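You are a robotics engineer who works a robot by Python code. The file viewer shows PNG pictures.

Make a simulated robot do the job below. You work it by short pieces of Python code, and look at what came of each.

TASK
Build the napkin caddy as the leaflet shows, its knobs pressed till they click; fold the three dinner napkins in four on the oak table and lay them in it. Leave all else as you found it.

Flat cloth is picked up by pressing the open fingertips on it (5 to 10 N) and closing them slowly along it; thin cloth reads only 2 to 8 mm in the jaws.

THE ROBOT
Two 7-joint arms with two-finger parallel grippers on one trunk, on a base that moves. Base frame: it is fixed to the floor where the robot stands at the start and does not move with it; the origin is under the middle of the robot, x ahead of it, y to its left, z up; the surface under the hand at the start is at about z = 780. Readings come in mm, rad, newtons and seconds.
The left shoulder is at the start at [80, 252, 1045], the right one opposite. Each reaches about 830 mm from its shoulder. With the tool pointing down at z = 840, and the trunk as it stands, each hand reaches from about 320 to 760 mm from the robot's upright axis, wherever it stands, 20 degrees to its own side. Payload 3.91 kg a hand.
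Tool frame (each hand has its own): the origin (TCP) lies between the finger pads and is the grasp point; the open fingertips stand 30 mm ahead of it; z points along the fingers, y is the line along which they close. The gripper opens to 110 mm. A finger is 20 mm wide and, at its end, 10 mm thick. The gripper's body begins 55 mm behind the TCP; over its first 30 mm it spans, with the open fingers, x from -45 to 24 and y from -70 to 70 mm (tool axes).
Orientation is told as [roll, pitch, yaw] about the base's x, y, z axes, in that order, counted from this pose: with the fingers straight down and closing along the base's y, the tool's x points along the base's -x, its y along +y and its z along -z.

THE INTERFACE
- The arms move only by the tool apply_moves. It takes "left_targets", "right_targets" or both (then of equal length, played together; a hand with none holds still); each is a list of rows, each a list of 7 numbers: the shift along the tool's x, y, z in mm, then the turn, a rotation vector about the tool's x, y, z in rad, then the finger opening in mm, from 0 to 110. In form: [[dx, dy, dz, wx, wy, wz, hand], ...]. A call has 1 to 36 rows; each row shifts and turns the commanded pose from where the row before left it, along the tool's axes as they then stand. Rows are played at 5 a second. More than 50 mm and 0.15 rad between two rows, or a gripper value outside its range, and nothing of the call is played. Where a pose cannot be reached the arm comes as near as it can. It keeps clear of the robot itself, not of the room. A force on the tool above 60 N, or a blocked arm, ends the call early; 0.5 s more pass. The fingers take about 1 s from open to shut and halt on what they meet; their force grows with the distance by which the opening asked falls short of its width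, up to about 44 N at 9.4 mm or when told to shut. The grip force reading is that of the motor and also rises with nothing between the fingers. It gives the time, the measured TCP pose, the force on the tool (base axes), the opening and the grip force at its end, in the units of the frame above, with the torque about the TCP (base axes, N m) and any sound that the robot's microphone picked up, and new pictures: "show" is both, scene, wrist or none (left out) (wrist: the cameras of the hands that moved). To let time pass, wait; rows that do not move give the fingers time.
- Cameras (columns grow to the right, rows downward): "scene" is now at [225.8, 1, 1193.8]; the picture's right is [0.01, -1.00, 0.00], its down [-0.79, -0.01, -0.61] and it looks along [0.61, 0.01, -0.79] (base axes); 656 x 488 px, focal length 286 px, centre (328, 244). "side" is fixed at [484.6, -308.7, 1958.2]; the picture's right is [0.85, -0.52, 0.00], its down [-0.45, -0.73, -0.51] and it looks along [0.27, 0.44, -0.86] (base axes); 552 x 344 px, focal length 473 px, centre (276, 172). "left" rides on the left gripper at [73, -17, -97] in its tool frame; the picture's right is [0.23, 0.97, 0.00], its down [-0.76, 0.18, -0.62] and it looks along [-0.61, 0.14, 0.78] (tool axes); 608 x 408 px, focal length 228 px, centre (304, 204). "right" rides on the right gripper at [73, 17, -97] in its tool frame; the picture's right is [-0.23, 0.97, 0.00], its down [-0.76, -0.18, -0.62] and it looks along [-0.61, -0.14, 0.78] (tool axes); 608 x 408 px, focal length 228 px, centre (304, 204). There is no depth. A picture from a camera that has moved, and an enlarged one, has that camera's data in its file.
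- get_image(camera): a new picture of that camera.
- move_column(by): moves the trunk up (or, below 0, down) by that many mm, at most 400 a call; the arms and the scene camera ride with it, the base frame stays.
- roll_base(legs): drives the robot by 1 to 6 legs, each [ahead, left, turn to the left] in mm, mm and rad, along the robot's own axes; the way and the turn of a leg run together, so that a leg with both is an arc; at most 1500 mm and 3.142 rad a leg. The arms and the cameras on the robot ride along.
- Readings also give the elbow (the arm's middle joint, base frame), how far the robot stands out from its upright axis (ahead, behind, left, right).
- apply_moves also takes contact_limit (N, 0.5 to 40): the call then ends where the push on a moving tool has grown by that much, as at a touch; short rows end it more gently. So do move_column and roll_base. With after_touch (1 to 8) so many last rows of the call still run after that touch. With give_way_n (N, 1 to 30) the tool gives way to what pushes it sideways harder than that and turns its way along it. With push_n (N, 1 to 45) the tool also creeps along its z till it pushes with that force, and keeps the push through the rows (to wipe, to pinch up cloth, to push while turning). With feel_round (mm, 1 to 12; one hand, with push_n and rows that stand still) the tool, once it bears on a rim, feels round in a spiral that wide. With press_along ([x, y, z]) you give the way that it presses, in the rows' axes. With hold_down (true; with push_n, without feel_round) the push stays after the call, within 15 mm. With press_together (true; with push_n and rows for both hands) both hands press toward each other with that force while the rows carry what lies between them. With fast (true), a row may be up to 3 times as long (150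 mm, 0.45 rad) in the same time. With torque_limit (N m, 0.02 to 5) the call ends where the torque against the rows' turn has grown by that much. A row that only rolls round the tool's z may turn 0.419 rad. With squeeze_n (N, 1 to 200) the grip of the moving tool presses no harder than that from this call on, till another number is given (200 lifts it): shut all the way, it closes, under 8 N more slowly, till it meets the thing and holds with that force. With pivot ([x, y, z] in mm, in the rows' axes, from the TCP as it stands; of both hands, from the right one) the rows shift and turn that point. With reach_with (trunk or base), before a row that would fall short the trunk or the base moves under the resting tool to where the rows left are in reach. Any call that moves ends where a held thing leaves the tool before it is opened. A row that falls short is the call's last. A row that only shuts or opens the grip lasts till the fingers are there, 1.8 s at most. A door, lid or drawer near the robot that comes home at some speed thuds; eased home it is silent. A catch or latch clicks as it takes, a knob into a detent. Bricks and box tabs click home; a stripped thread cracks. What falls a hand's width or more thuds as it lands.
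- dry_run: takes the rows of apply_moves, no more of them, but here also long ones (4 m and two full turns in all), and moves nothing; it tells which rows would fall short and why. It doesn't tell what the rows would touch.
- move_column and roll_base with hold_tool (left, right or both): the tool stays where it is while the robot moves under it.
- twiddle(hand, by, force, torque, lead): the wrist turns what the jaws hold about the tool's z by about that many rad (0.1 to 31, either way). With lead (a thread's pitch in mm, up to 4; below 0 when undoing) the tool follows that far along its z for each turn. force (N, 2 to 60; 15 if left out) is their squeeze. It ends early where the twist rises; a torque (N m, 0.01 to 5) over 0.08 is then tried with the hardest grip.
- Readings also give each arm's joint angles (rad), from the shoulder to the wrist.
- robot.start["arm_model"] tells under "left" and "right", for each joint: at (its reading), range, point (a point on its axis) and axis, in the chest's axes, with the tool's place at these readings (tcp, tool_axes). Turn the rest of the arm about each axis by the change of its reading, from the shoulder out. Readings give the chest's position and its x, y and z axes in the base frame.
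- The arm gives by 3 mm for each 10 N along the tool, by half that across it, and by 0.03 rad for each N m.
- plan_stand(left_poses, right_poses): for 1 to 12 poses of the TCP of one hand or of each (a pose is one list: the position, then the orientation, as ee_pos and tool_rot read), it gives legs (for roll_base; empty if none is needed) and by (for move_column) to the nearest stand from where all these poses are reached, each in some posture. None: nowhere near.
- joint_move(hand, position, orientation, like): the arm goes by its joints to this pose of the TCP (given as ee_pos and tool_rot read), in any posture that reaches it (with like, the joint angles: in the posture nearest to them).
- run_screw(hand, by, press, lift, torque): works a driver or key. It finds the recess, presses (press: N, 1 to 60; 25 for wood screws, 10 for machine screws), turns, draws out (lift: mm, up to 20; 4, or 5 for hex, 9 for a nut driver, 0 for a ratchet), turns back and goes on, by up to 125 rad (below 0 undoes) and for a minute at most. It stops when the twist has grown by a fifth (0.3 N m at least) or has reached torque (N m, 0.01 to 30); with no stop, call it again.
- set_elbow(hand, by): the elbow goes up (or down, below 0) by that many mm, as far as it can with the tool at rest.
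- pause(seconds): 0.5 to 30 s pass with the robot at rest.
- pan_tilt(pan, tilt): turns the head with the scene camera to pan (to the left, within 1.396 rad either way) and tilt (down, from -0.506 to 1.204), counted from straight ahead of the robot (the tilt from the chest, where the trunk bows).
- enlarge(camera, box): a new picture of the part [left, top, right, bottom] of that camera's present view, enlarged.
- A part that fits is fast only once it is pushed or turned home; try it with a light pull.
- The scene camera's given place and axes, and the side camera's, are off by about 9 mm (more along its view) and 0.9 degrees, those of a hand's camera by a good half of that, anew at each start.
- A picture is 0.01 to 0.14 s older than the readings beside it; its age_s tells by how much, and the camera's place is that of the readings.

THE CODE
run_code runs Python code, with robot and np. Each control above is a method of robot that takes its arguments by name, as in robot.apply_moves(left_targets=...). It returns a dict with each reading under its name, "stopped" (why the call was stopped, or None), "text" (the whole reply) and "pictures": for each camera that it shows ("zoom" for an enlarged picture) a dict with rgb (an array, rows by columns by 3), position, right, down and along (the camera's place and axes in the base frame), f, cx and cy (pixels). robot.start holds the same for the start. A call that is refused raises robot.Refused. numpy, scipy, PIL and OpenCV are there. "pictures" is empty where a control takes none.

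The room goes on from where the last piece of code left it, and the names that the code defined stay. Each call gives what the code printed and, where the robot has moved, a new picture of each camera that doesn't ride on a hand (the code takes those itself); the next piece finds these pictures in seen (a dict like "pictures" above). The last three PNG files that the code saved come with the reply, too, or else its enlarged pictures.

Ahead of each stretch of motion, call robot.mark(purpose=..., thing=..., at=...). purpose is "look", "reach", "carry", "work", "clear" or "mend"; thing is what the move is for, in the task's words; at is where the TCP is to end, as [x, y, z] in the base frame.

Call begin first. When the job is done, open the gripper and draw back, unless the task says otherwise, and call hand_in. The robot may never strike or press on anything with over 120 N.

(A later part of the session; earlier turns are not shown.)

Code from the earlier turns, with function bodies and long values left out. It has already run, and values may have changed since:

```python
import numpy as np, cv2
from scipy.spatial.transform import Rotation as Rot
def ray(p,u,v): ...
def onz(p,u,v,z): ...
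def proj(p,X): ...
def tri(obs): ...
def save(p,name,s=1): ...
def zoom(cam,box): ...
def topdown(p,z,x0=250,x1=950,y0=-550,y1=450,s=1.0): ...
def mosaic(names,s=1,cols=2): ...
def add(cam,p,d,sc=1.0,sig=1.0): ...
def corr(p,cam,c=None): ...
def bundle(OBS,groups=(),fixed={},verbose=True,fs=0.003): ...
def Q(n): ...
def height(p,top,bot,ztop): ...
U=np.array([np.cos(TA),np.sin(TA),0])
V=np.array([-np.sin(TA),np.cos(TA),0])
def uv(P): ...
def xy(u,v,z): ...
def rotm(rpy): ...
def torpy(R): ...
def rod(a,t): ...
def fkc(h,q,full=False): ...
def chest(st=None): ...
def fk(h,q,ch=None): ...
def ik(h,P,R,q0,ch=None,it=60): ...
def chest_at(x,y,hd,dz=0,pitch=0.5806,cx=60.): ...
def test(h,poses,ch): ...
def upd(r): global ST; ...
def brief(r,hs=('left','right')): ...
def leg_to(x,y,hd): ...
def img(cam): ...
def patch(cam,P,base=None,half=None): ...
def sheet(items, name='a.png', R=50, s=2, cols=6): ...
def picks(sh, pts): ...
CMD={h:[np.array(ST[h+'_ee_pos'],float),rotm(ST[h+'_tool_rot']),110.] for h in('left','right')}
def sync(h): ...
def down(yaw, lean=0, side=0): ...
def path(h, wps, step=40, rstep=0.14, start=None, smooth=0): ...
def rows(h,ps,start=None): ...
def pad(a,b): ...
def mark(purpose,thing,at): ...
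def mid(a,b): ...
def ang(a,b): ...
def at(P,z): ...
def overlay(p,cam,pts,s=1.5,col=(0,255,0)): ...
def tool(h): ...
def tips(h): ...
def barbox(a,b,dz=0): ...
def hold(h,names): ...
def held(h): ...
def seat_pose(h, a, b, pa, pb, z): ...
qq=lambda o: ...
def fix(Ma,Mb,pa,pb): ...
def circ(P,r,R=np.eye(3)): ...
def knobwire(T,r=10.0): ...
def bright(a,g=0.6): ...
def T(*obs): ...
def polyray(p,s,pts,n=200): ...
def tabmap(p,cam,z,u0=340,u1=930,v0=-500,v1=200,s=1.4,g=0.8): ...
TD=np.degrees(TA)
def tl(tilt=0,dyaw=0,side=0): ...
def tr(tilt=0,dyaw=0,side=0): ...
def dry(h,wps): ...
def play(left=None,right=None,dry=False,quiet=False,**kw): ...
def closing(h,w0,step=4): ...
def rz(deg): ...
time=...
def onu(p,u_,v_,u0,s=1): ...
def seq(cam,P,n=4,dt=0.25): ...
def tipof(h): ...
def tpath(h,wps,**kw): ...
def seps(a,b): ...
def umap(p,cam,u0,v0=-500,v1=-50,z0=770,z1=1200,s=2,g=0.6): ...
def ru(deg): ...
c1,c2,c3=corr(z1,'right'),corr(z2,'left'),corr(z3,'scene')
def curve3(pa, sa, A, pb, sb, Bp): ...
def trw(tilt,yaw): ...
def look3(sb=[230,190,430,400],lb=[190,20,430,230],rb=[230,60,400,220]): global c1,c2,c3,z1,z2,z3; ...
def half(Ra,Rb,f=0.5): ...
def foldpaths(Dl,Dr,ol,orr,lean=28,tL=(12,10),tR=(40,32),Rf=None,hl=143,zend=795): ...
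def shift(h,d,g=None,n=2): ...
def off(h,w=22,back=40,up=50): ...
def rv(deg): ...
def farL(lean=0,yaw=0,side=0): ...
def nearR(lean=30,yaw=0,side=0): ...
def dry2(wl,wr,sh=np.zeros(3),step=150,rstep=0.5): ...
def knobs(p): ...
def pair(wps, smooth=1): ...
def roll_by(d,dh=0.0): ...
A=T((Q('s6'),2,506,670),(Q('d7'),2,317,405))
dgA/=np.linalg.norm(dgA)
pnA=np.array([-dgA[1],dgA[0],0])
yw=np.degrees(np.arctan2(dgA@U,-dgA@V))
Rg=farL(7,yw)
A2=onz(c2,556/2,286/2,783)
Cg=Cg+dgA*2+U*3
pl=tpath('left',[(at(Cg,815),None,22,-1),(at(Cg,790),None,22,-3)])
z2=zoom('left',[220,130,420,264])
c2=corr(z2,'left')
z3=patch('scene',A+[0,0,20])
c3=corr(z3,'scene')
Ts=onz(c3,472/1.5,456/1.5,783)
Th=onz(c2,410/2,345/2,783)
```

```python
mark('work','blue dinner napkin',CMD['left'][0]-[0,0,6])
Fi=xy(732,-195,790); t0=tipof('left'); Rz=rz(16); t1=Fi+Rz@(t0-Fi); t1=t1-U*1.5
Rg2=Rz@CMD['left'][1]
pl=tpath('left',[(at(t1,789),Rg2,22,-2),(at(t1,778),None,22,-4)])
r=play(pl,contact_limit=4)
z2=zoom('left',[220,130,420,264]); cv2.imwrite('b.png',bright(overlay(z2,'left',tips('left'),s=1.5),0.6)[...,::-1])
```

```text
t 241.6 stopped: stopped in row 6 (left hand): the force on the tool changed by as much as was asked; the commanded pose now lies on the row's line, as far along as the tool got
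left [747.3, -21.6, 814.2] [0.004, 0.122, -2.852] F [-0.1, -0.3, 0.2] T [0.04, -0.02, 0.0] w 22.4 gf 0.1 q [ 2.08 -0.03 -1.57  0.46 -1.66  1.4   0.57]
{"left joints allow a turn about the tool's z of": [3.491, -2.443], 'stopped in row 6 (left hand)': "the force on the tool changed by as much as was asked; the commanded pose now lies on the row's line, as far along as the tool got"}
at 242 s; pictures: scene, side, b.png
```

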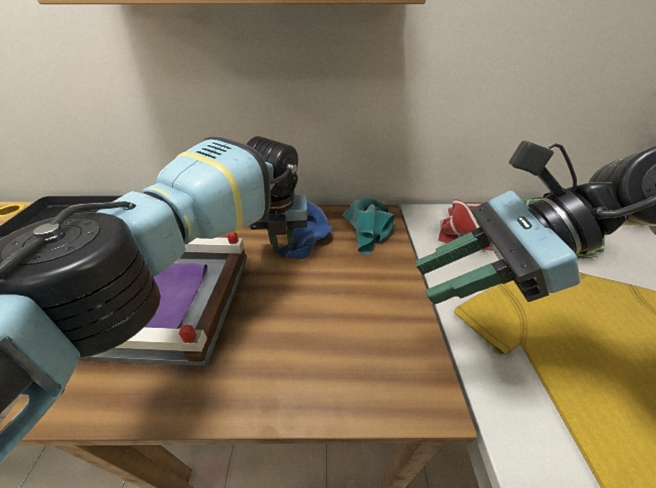

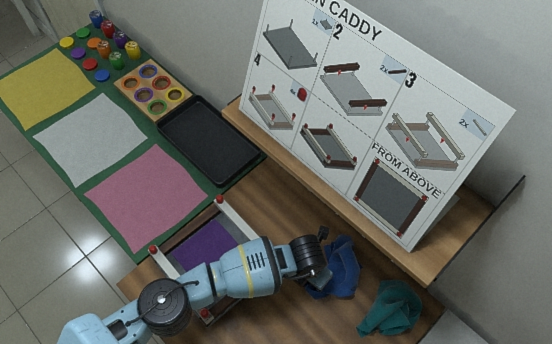

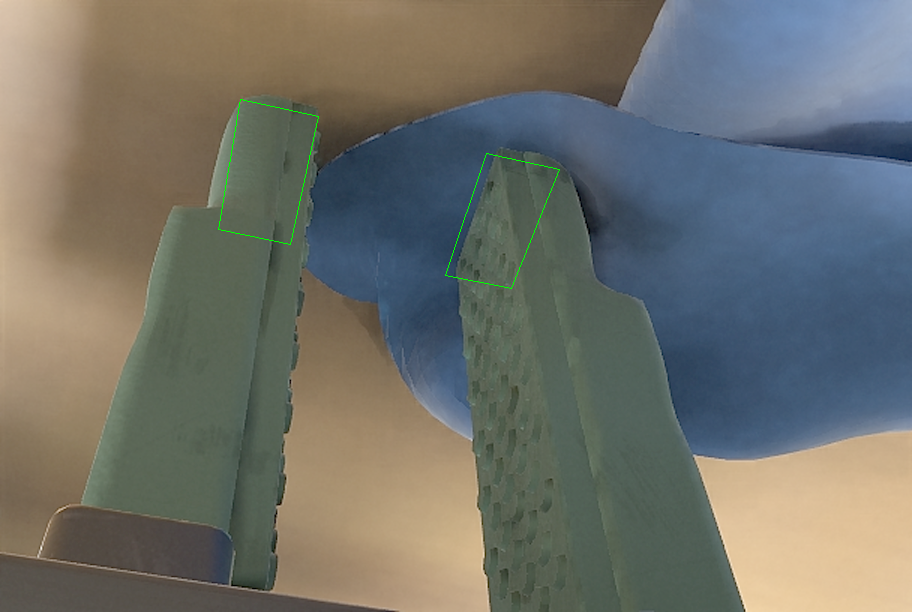

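```python
r=play(closing('left',22,5),push_n=7)
z2=zoom('left',[220,130,420,264]); cv2.imwrite('b.png',bright(overlay(z2,'left',[],s=1.5),0.6)[...,::-1])
z3=patch('scene',A+[0,0,20]); cv2.imwrite('a.png',bright(overlay(z3,'scene',[],s=1.5),0.6)[...,::-1])
```

```text
t 253.2 stopped: None
left [748.1, -21.7, 814.0] [-0.004, 0.122, -2.855] F [0.2, 0.1, 7.1] T [-0.01, 0.08, 0.0] w 0.0 gf 1.9 q [ 2.08 -0.05 -1.57  0.42 -1.66  1.4   0.55]
{'left_mean force': [0.14, -0.52, 6.98], 'right_mean force': [0.09, -0.06, -0.04], "left joints allow a turn about the tool's z of": [3.491, -2.443]}
at 253 s; pictures: scene, side, b.png, a.png
```

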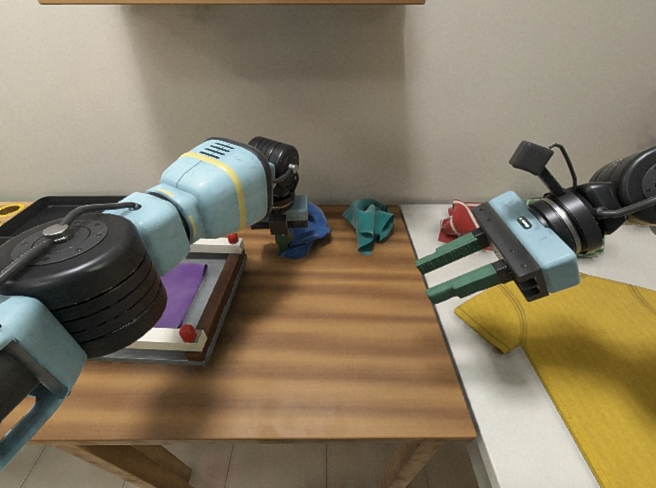

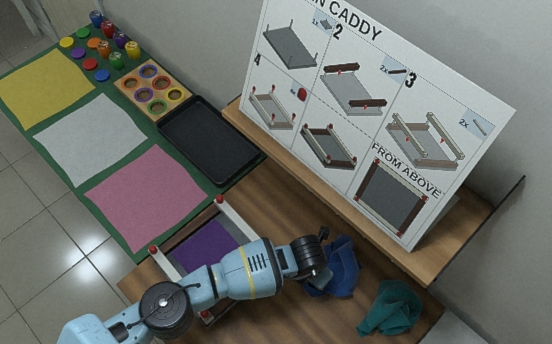

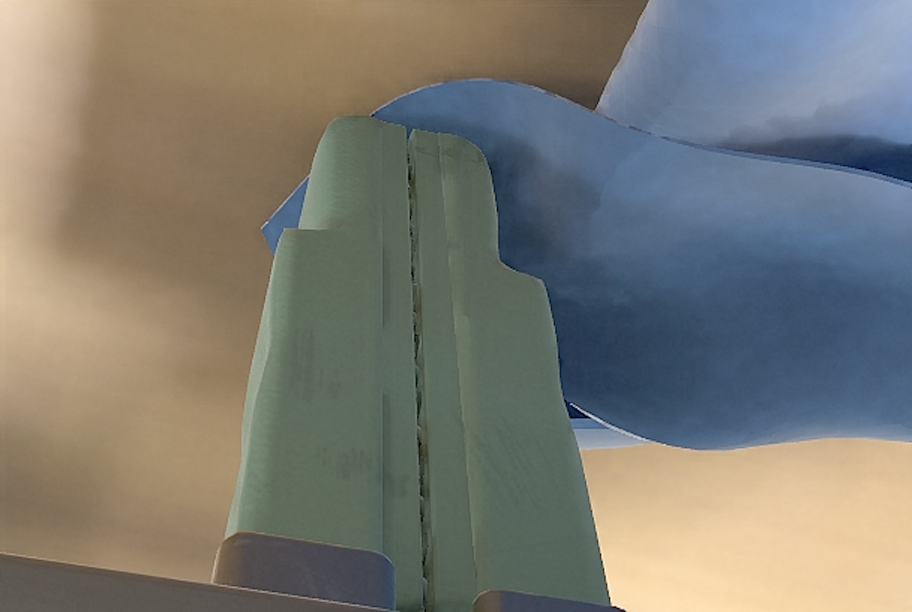

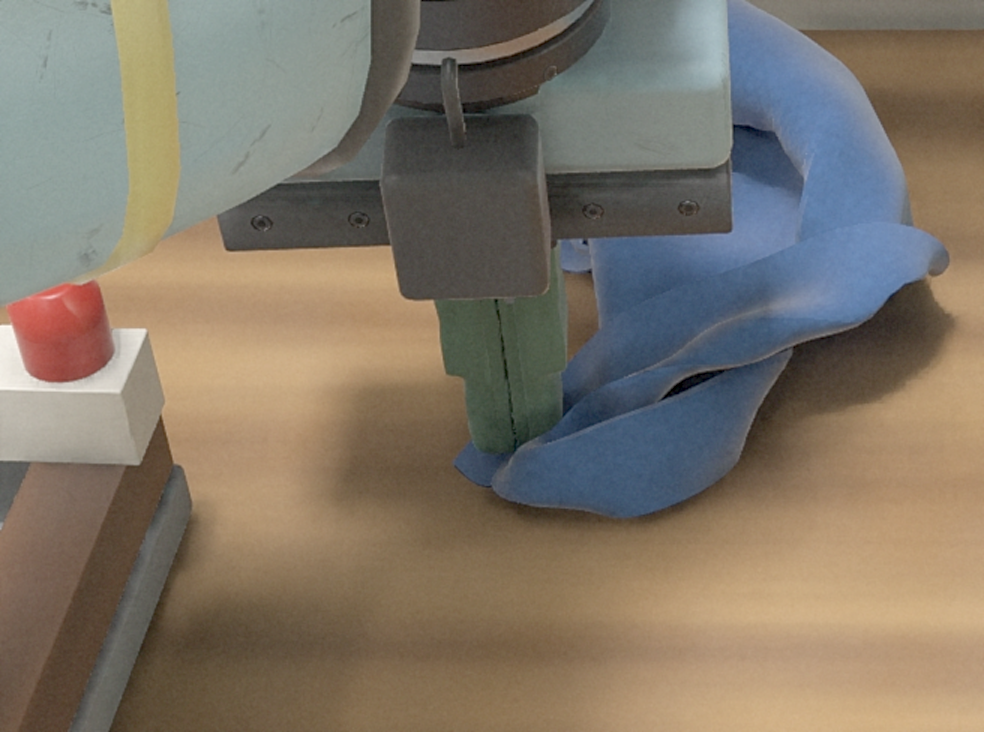

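```python
mark('mend','blue dinner napkin',CMD['left'][0]+[0,0,32])
P=CMD['left'][0].copy()
pl=path('left',[(P+[0,0,12],None,0,-1),(P+[0,0,32]-V*12,None,40,-3)])
r=play(pl)
z2=zoom('left',[200,90,460,264]); c2=corr(z2,'left'); cv2.imwrite('b.png',bright(overlay(z2,'left',[t-np.array([0,0,32]) for t in tips('left')],s=2),0.6)[...,::-1])
z3=patch('scene',A+[0,0,20]); c3=corr(z3,'scene'); cv2.imwrite('a.png',bright(overlay(z3,'scene',[],s=1.5),0.6)[...,::-1])
```

```text
t 254.4 stopped: None
left [750.4, -33.0, 842.4] [-0.004, 0.122, -2.855] F [0.0, 0.2, 0.0] T [-0.02, 0.02, -0.01] w 40.1 gf 0.0 q [ 2.13 -0.09 -1.56  0.39 -1.66  1.45  0.55]
{"left joints allow a turn about the tool's z of": [3.491, -2.443]}
at 254 s; pictures: scene, side, b.png, a.png
```

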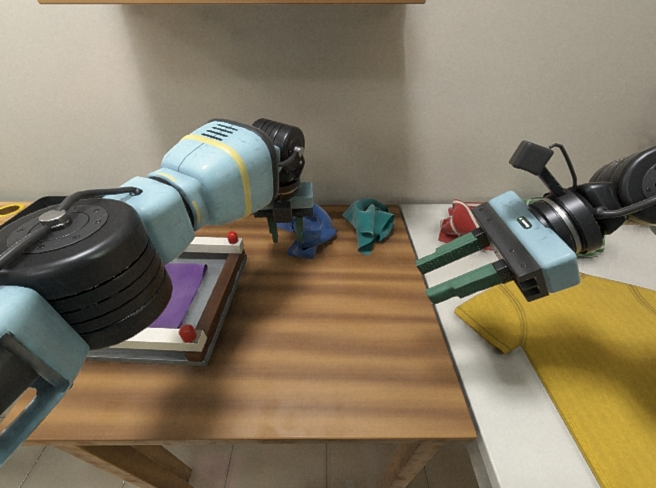

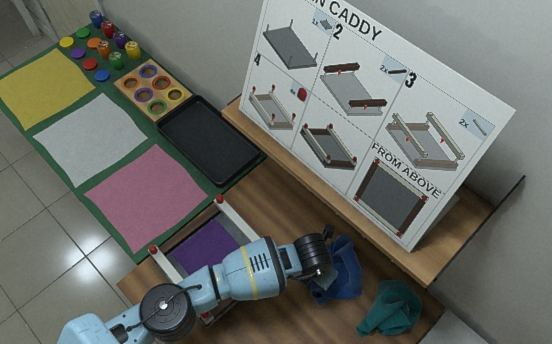

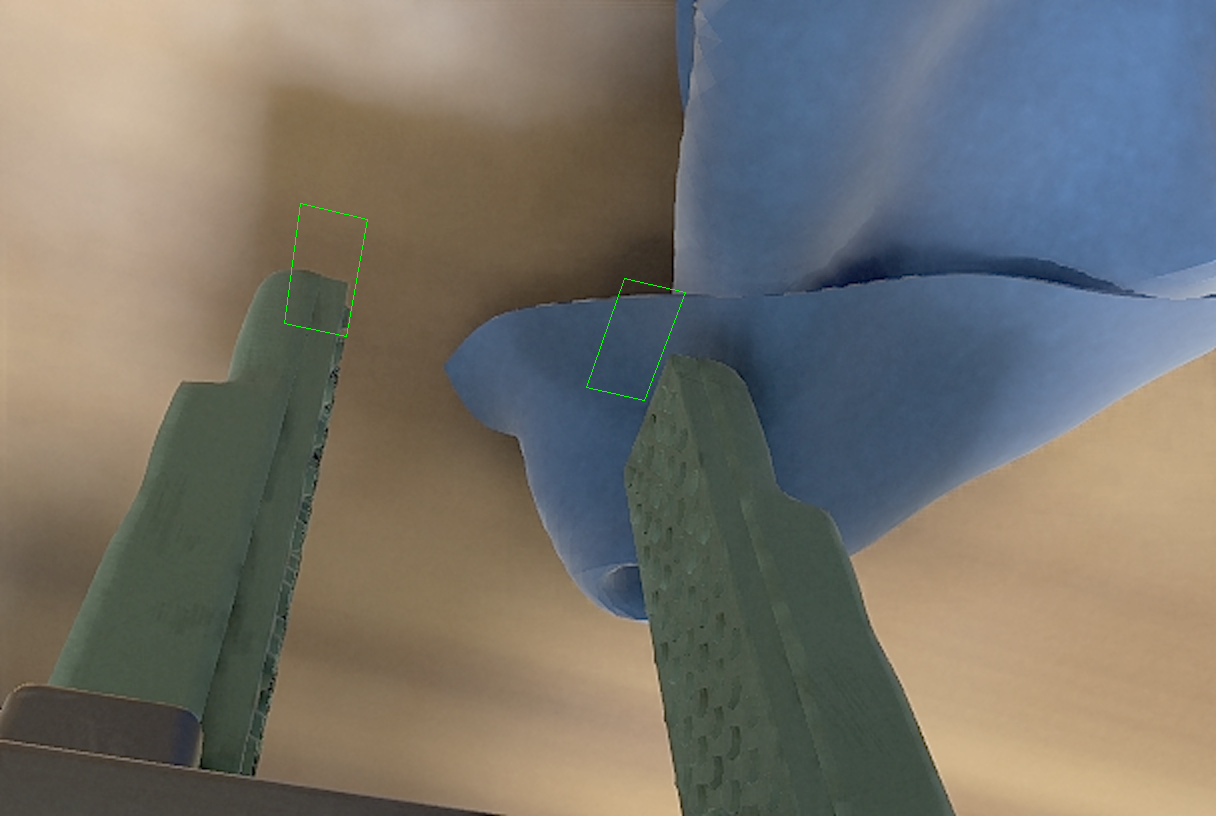

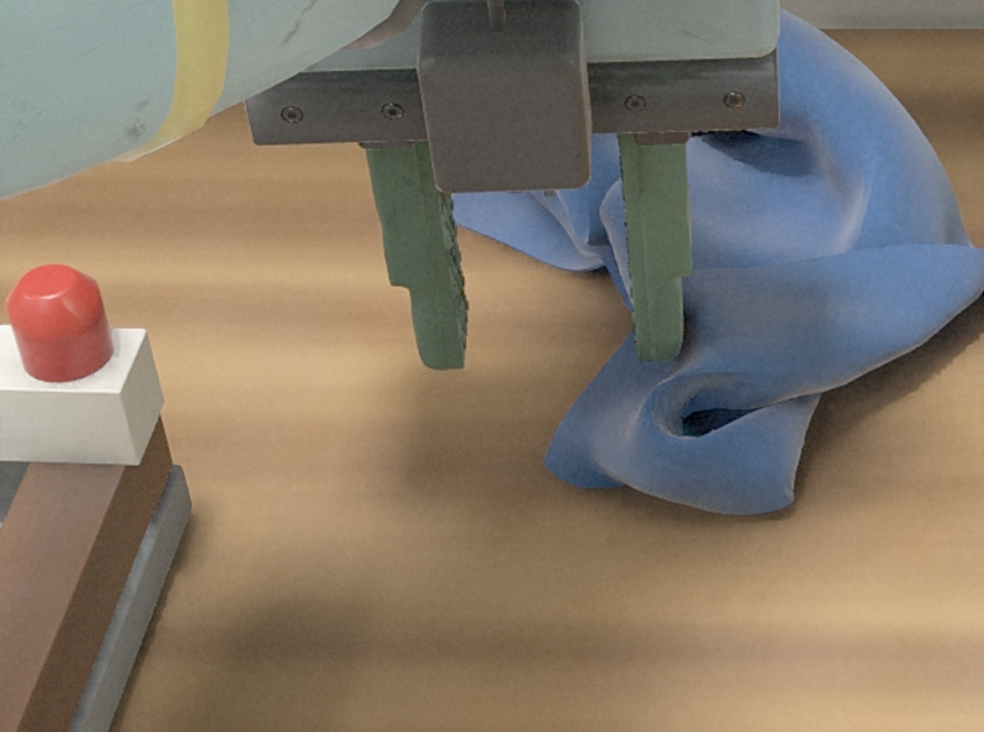

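```python
Ts=onz(c3,544/1.5,463/1.5,783); Th=onz(c2,444/2,368/2,783); print(uv(Ts),uv(Th))
T((c3,1.5,544,463),(c2,2,444,368))
for t in tips('left'): print([uv(p).round() for p in t[:4]])
z4=patch('side',A,half=30); save(bright(z4,0.5),'c.png',1.5)
cs=dict(c3); cs['position']=cs['position']+(Th-Ts)
Ea=curve3(c2,2,[(470,332),(505,314),(560,302),(620,296),(680,295)],cs,1.5,[(544,463),(560,428),(580,395),(610,358),(635,333),(690,272)])
Eb=curve3(c2,2,[(462,405),(490,430),(518,436)],cs,1.5,[(544,463),(560,480),(585,488),(625,486)])
```

```text
[ 715.504 -184.108  783.   ] [ 719.76  -186.539  783.   ]
[ 718.4 -185.3  780.6] [1.6 1.6]
[array([ 722., -211.,  811.]), array([ 742., -209.,  814.]), array([ 742., -219.,  814.]), array([ 723., -221.,  811.])]
[array([ 719., -171.,  811.]), array([ 739., -169.,  814.]), array([ 738., -159.,  814.]), array([ 718., -161.,  812.])]
(470, 332) [ 727. -189.  784.] 0.0
(505, 314) [ 733. -192.  788.] 0.0
(560, 302) [ 739. -198.  794.] 0.0
(620, 296) [ 744. -205.  800.] 0.0
(680, 295) [ 748. -211.  805.] 0.0
(462, 405) [ 714. -191.  782.] 0.0
(490, 430) [ 711. -197.  783.] 0.0
(518, 436) [ 712. -202.  782.] 0.0
at 254 s; pictures: c.png
```

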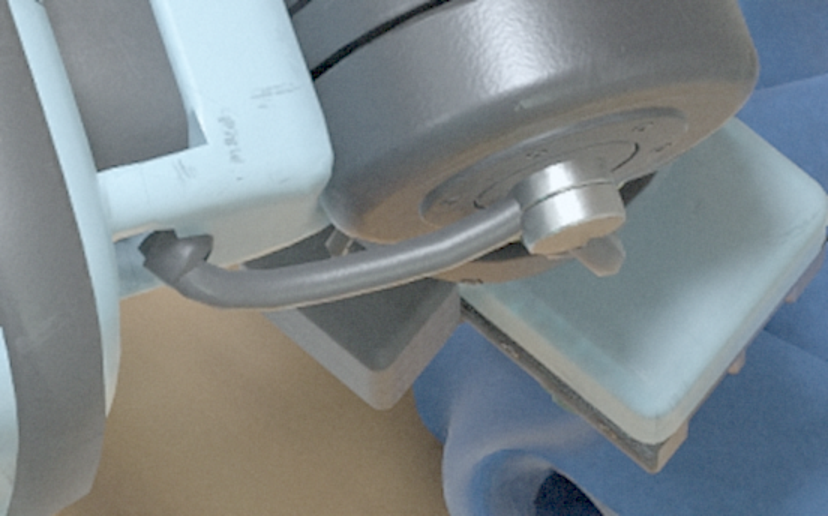

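```python
Rg3=rz(19)@rv(-7)@ru(2)@down(TD+180)
ny=Rg3[:,1]*np.sign(Rg3[:,1]@V)   # toward the outer (left) finger
print(uv(ny),uv(Rg3[:,2]))
Fin=xy(729,-210,0); cen=at(Fin+20*ny,0)
pl=tpath('left',[(at(cen,806),Rg3,40,-3),(at(cen,792),None,40,-2),(at(cen,780),None,40,-4)])
r=play(pl,dry=True)
if 'every row' in r['text']:
    r=play(pl,contact_limit=4)
    z2=zoom('left',[200,110,460,284]); c2=corr(z2,'left'); cv2.imwrite('b.png',bright(overlay(z2,'left',[],s=1.5),0.6)[...,::-1])
    z3=patch('scene',A+[0,0,20]); c3=corr(z3,'scene'); cv2.imwrite('a.png',bright(overlay(z3,'scene',[],s=1.5),0.6)[...,::-1])
```

```text
[-0.323  0.938 -0.122] [ 0.073 -0.104 -0.992]
9 rows every row is in reach
t 256.7 stopped: stopped in row 8 (left hand): the force on the tool changed by as much as was asked; the commanded pose now lies on the row's line, as far along as the tool got
left [743.7, -31.7, 815.3] [0.12, 0.031, -2.594] F [-0.2, 0.0, 0.6] T [-0.01, 0.01, 0.0] w 40.1 gf 0.1 q [ 2.07 -0.03 -1.51  0.43 -1.6   1.42  0.78]
{"left joints allow a turn about the tool's z of": [3.665, -2.094], 'stopped in row 8 (left hand)': "the force on the tool changed by as much as was asked; the commanded pose now lies on the row's line, as far along as the tool got"}
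at 257 s; pictures: scene, side, b.png, a.png
```

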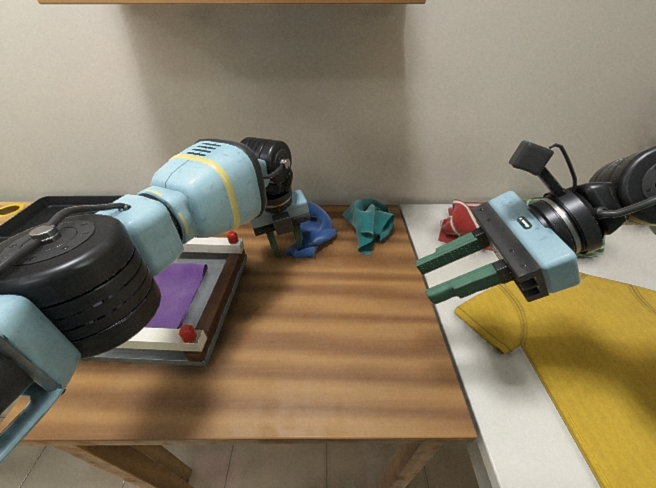

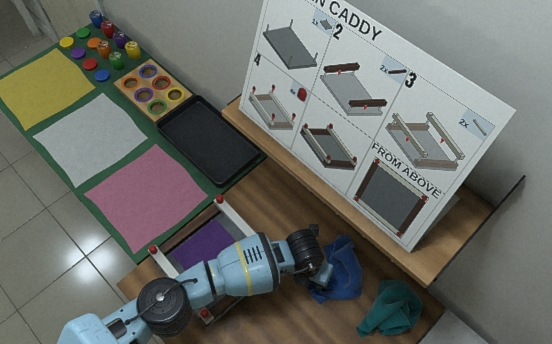

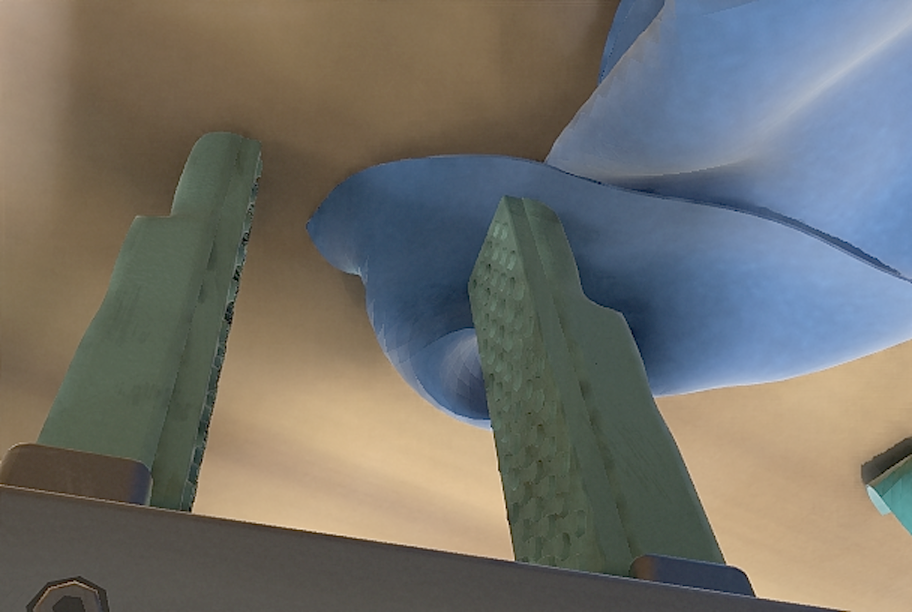

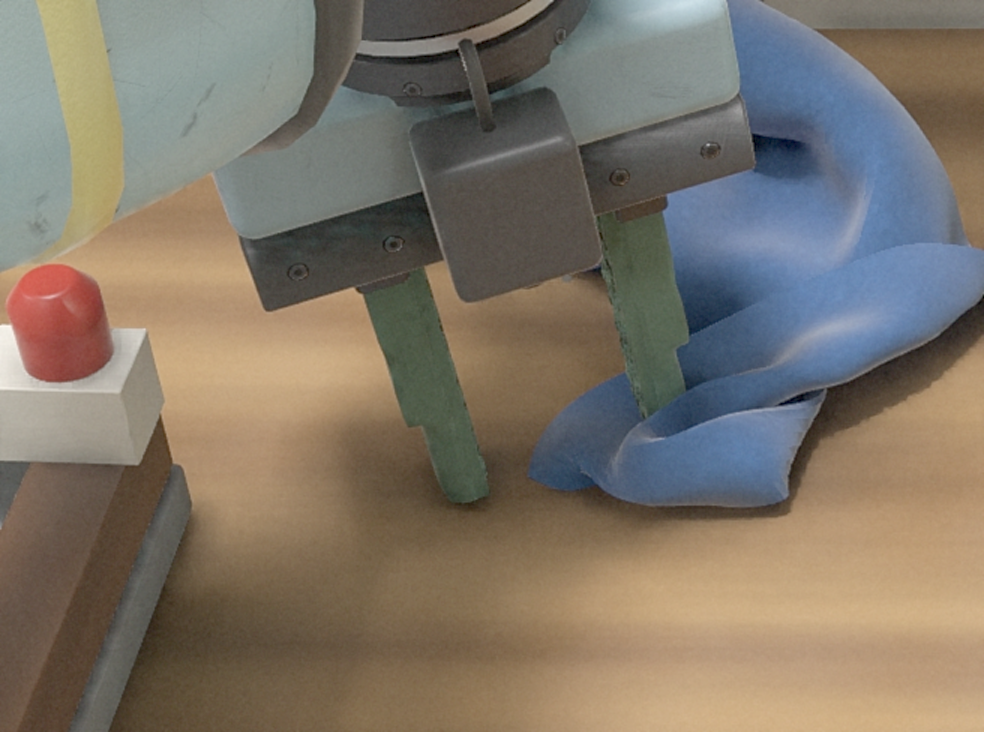

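```python
P,R,_=CMD['left']
r=play([[P.copy(),R.copy(),float(w)] for w in(40,30,22,14,0,0)],push_n=7)
z2=zoom('left',[220,130,420,264]); cv2.imwrite('b.png',bright(overlay(z2,'left',[],s=1.5),0.6)[...,::-1])
z3=patch('scene',A+[0,0,20]); cv2.imwrite('a.png',bright(overlay(z3,'scene',[],s=1.5),0.6)[...,::-1])
```

```text
t 259.2 stopped: None
left [744.0, -32.7, 813.6] [0.124, 0.035, -2.594] F [0.0, -0.2, 5.8] T [-0.03, 0.08, -0.01] w 1.7 gf 44.1 q [ 2.07 -0.03 -1.51  0.43 -1.6   1.41  0.78]
{'left_mean force': [-1.32, 1.72, 5.38], 'right_mean force': [-0.1, -0.11, 0.03], "left joints allow a turn about the tool's z of": [3.665, -2.094]}
at 259 s; pictures: scene, side, b.png, a.png
```

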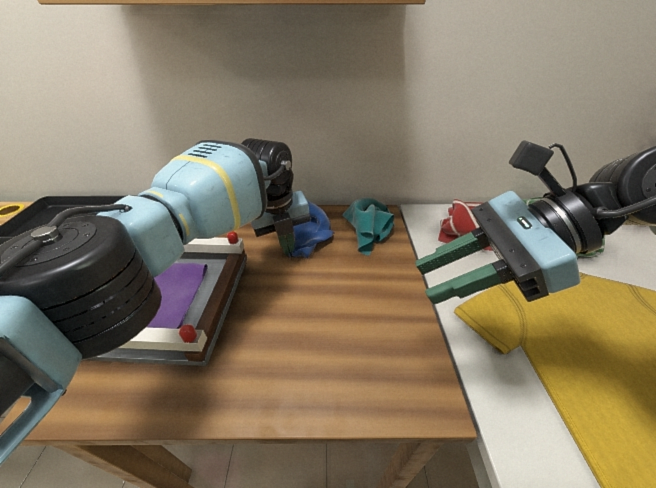

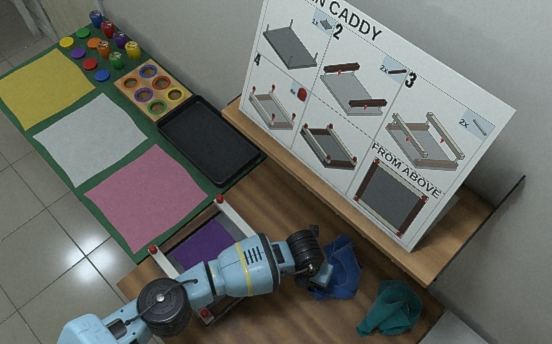

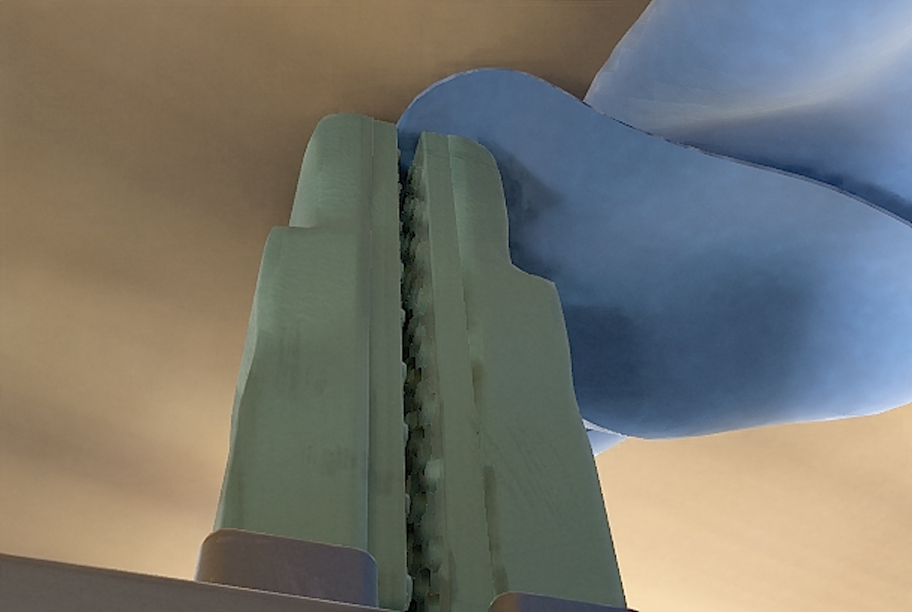

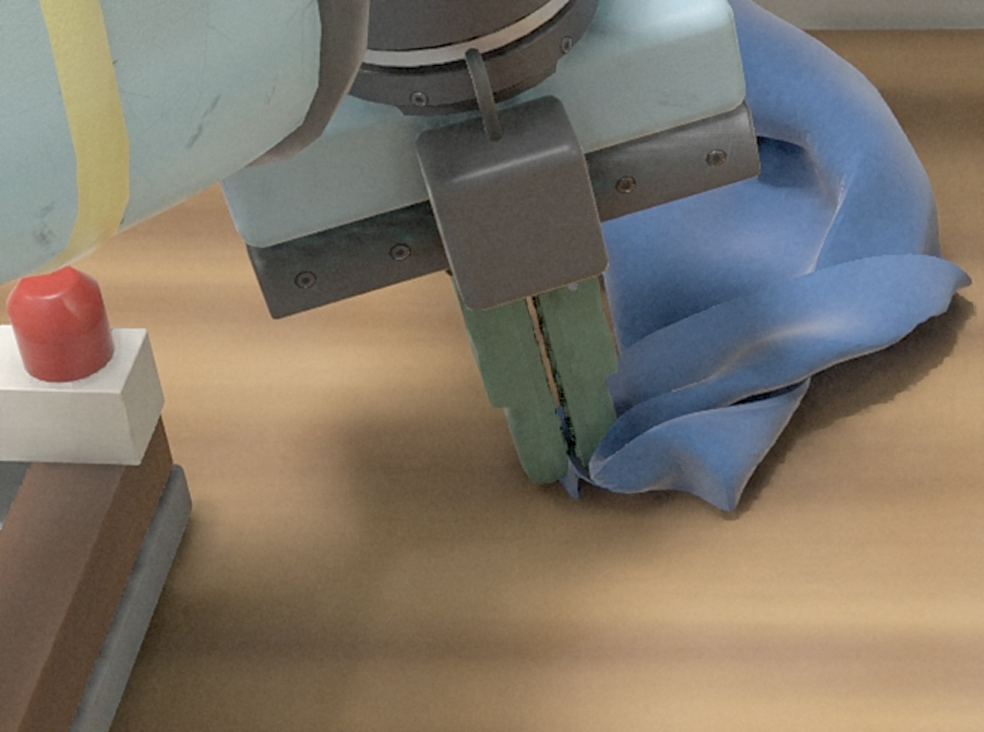

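```python
Rh=tl(6); R0_=CMD['left'][1]
pl=tpath('left',[(xy(712,-197,830),half(R0_,Rh,0.05),0,-2),(xy(620,-230,925),half(R0_,Rh,0.35),0,-5),(xy(520,-260,1080),half(R0_,Rh,0.8),0,-6),(xy(490,-270,1182),Rh,0,-5)],smooth=1)
r=play(pl,dry=True)
if 'every row' in r['text']:
    mark('carry','blue dinner napkin',pl[-1][0])
    r=play(pl)
    z3=zoom('scene',[130,40,530,400]); c3=corr(z3,'scene'); save(bright(z3,0.6),'a.png',1.5)
    z1=img('right'); save(bright(z1,0.7),'c.png',1.5); z2=img('left'); save(bright(z2,0.7),'b.png',1.5)
```

```text
19 rows every row is in reach
t 263.4 stopped: None
left [534.9, -158.9, 1208.5] [-0.002, 0.099, 1.785] F [0.2, -0.3, -0.2] T [0.04, 0.03, 0.03] w 1.7 gf 43.6 q [ 2.7   0.09 -1.26  1.08 -1.15  2.02 -0.37]
{"left joints allow a turn about the tool's z of": [2.618, -3.491]}
at 265 s; pictures: scene, side, a.png, c.png, b.png
```

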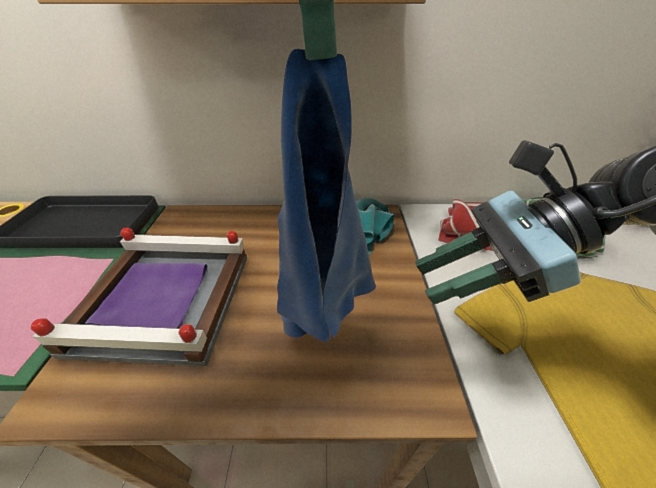

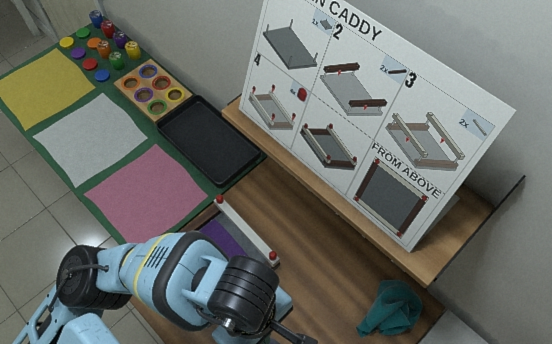

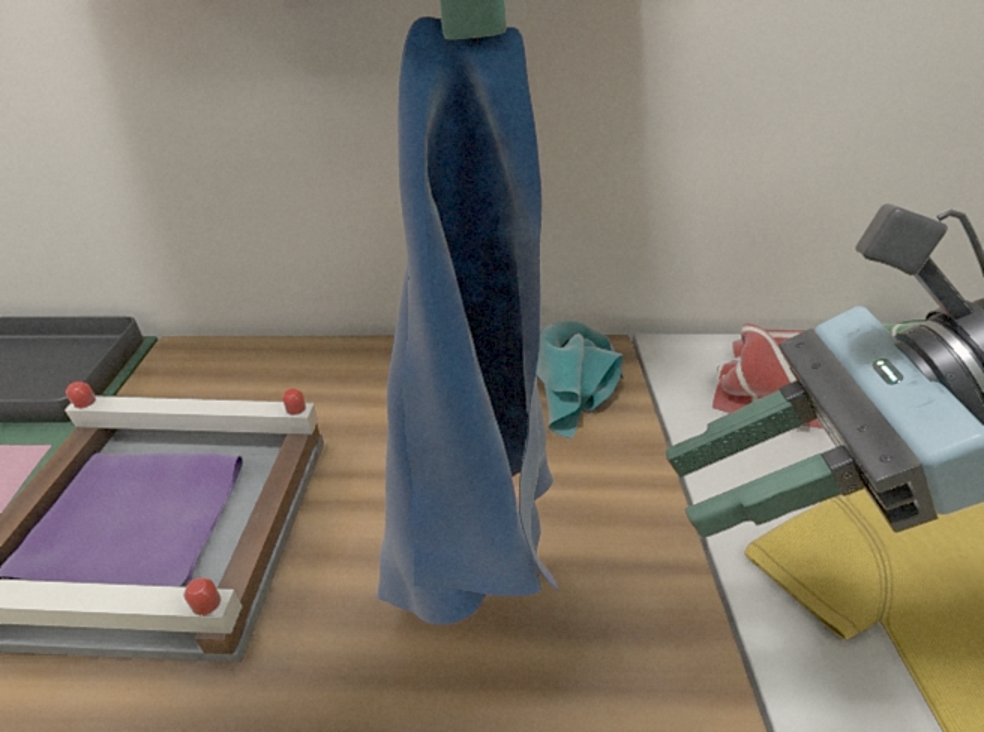

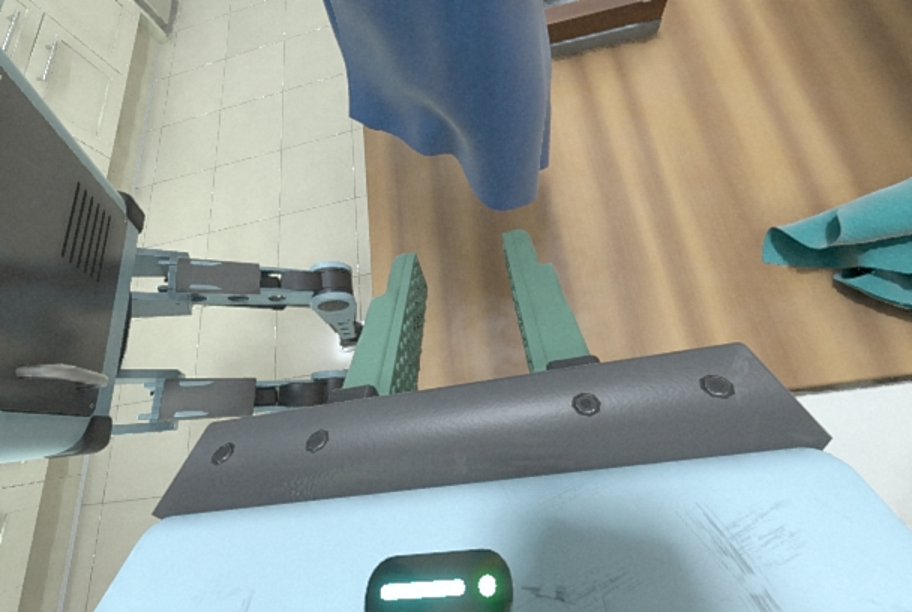

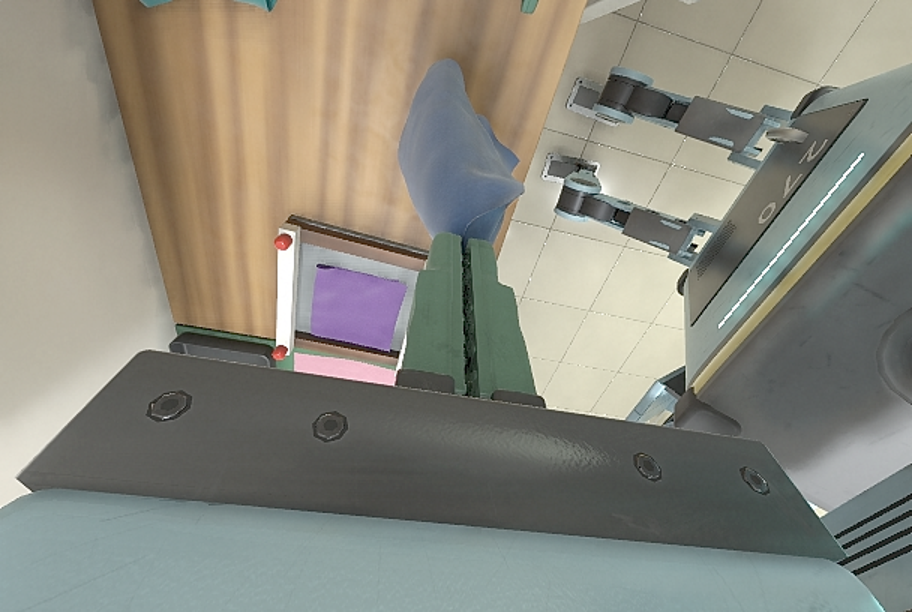

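```python
look3(sb=[230,210,430,360],lb=[210,20,410,190],rb=[200,0,420,160])
z5=zoom('scene',[260,10,390,110]); save(bright(z5,0.5),'b.png',1.2)
```

```text
at 268 s; pictures: a.png, c.png, b.png
```

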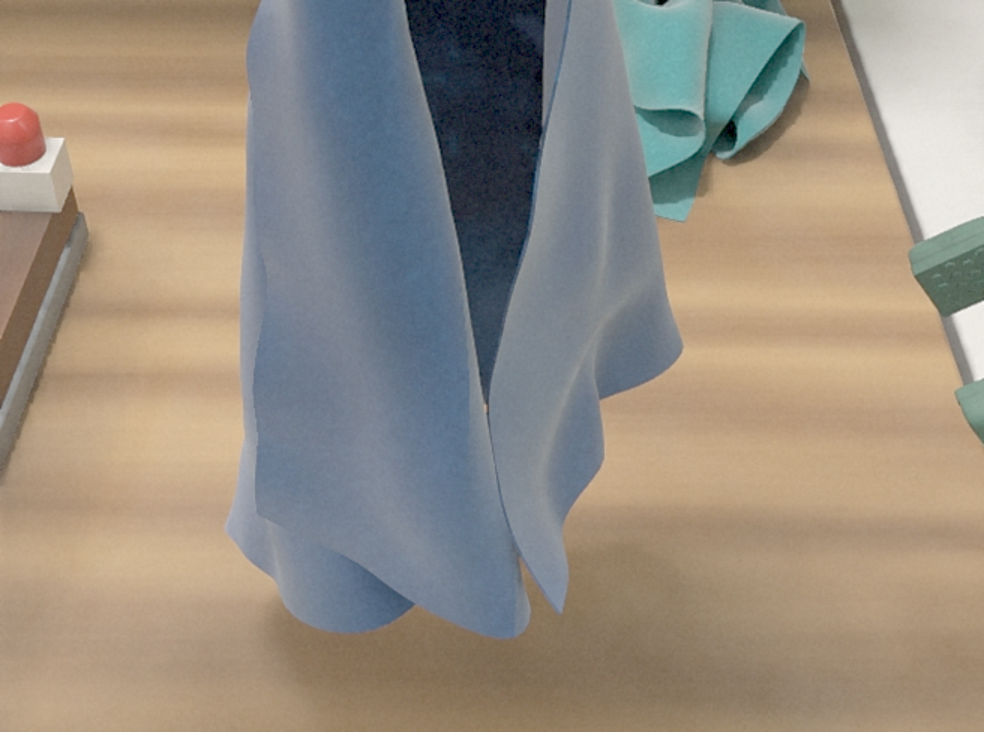

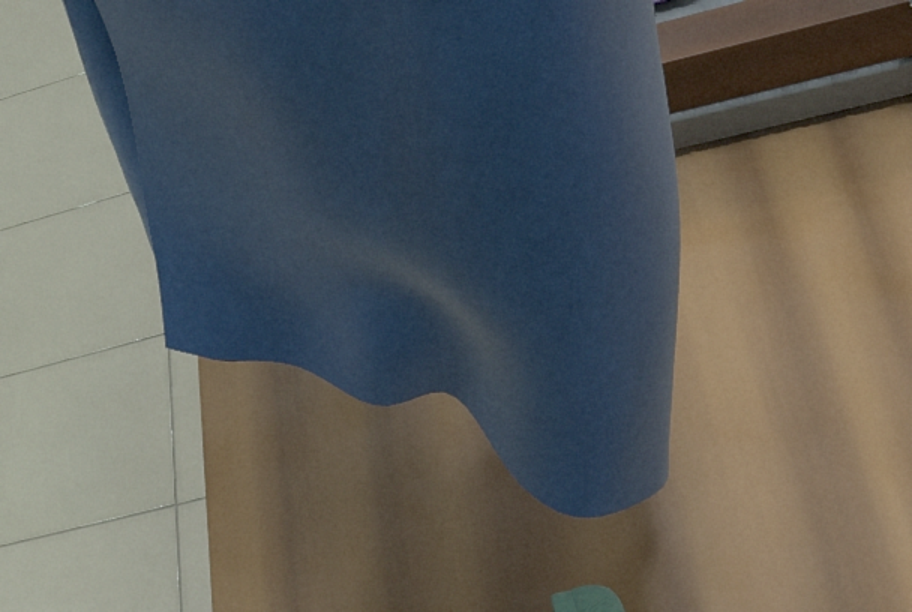

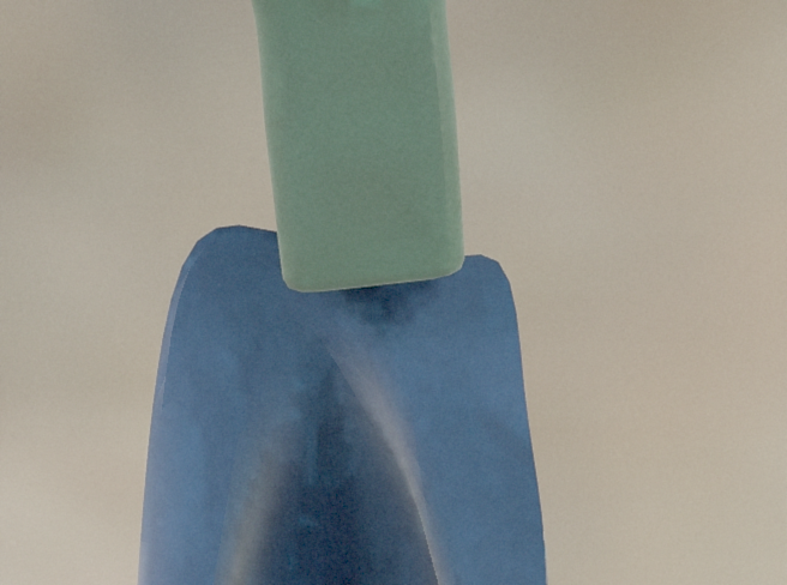

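```python
Kc=T((c3,1.5,562,612),(c1,1.5,166,348))
print('lower edge'); El=curve3(c1,1.5,[(220,360),(285,363),(340,388),(385,405),(440,392),(490,440),(540,503),(590,517),(668,480)],c3,1.5,[(562,612),(568,575),(564,525),(575,500),(603,460),(600,420),(597,385),(603,398),(650,380),(683,350)])
print('upper edge'); Eu=curve3(c1,1.5,[(160,290),(150,230),(135,150),(122,70),(102,5)],c3,1.5,[(562,612),(535,580),(510,530),(495,470),(489,400),(500,340),(525,260),(543,150)])
print(uv(tipof('left')),uv(tipof('right')))
save(bright(z2,0.6),'b.png',1.5)
```

```text
[ 425.  -292.3  926.7] [0.7 0.7]
lower edge
(220, 360) [ 437. -295.  923.] 0.0
(285, 363) [ 451. -295.  917.] 0.0
(340, 388) [ 462. -296.  905.] 0.0
(385, 405) [ 472. -298.  898.] 0.0
(440, 392) [ 487. -307.  908.] 0.0
(490, 440) [ 497. -309.  889.] 0.0
(540, 503) [ 508. -301.  842.] 0.0
(590, 517) [ 523. -306.  837.] 0.0
(668, 480) [ 544. -312.  858.] 0.0
upper edge
(160, 290) [ 429. -285.  937.] 0.0
(150, 230) [ 433. -280.  948.] 0.1
(135, 150) [ 438. -277.  962.] 0.0
(122, 70) [ 442. -276.  976.] 0.0
(102, 5) [ 445. -277.  987.] 0.1
[ 490. -270. 1182.] [ 479.685 -394.005  950.644]
at 268 s; pictures: b.png
```

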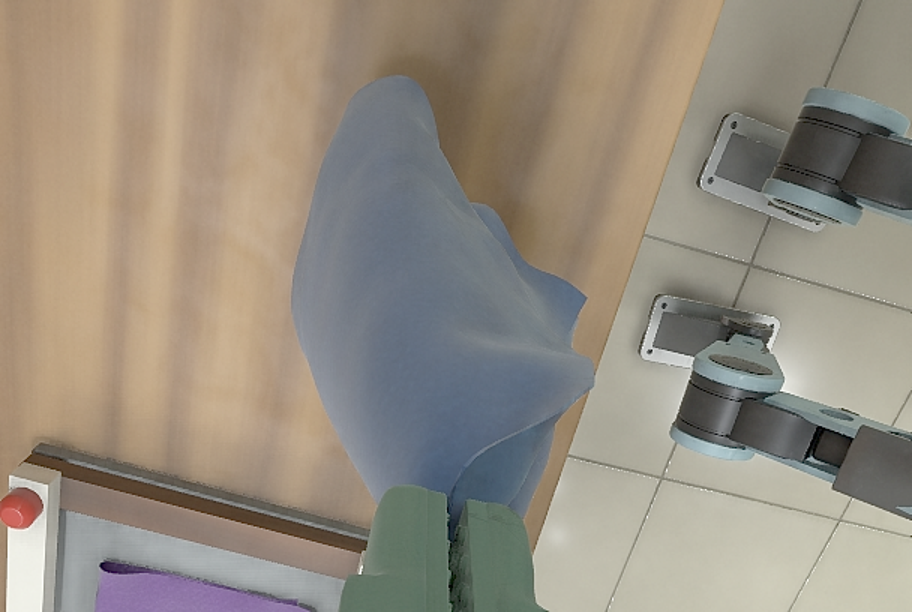

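```python
def rolled(R,deg): return R@Rot.from_euler('z',np.radians(deg)).as_matrix()
Lt=xy(490,-270,1222); RL=rz(65)@tl(6)
nK=rz(65)@xy(0.035,-0.87,0.49); Rr=rz(-23)@tr(102)
for dg_ in(-20,20): print(dg_,abs(rolled(Rr,dg_)[:,1]@nK))
sg=max((-20,20),key=lambda d:abs(rolled(Rr,d)[:,1]@nK)); Rr=rolled(Rr,sg)
Kp=Lt+rz(65)@(Kc-tipof('left')); print(uv(Kp))
pl=tpath('left',[(Lt,RL,0,-12)],smooth=1); pr=tpath('right',[(Kp-48*Rr[:,2],Rr,30,-12)],smooth=1)
r=play(pl,pr,dry=True)
```

```text
-20 0.9817817567771089
20 0.6545830018392135
[ 482.694 -338.329  966.698]
12 rows every row is in reach
at 268 s; pictures: scene, side
```

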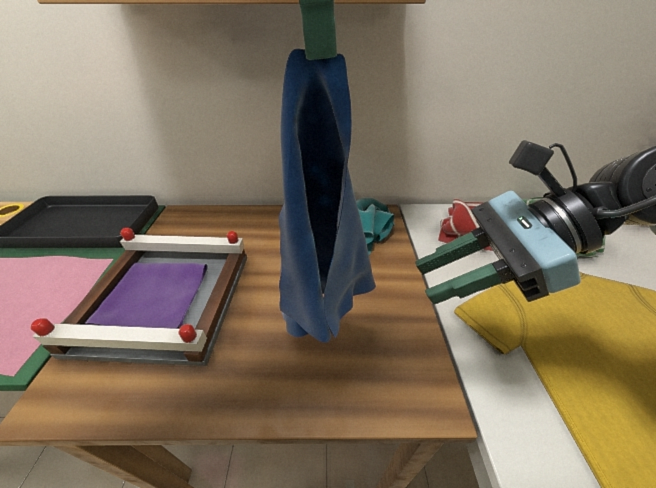

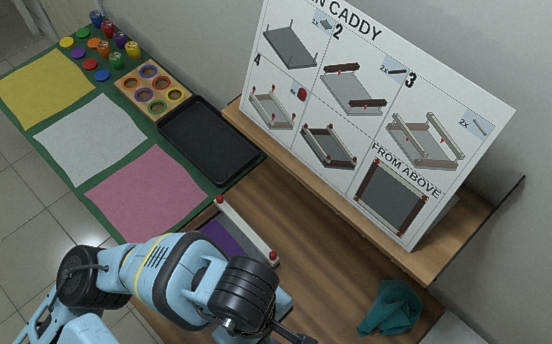

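```python
mark('reach','second corner of the blue dinner napkin',pr[-1][0])
r=play(pl,pr)
time.sleep(2.0)
look3(sb=[280,190,480,340],lb=[210,20,410,190],rb=[200,60,420,240])
```

```text
t 271.0 stopped: None
left [533.2, -161.3, 1247.7] [0.0, 0.105, 2.916] F [0.1, -0.1, -0.2] T [0.01, 0.02, -0.04] w 1.7 gf 43.8 q [ 2.87  0.04 -1.41  0.96 -1.09  2.01  0.65]
right [528.0, -303.7, 950.0] [2.127, 1.166, 0.328] F [-0.7, -0.2, 0.3] T [-0.05, 0.03, -0.07] w 29.9 gf 0.0 q [ 0.8   0.96 -0.48  2.28 -0.64  0.3  -1.79]
{"left joints allow a turn about the tool's z of": [3.665, -1.222], "right joints allow a turn about the tool's z of": [6.283, -1.745]}
at 271 s; pictures: scene, side, a.png, b.png, c.png
```

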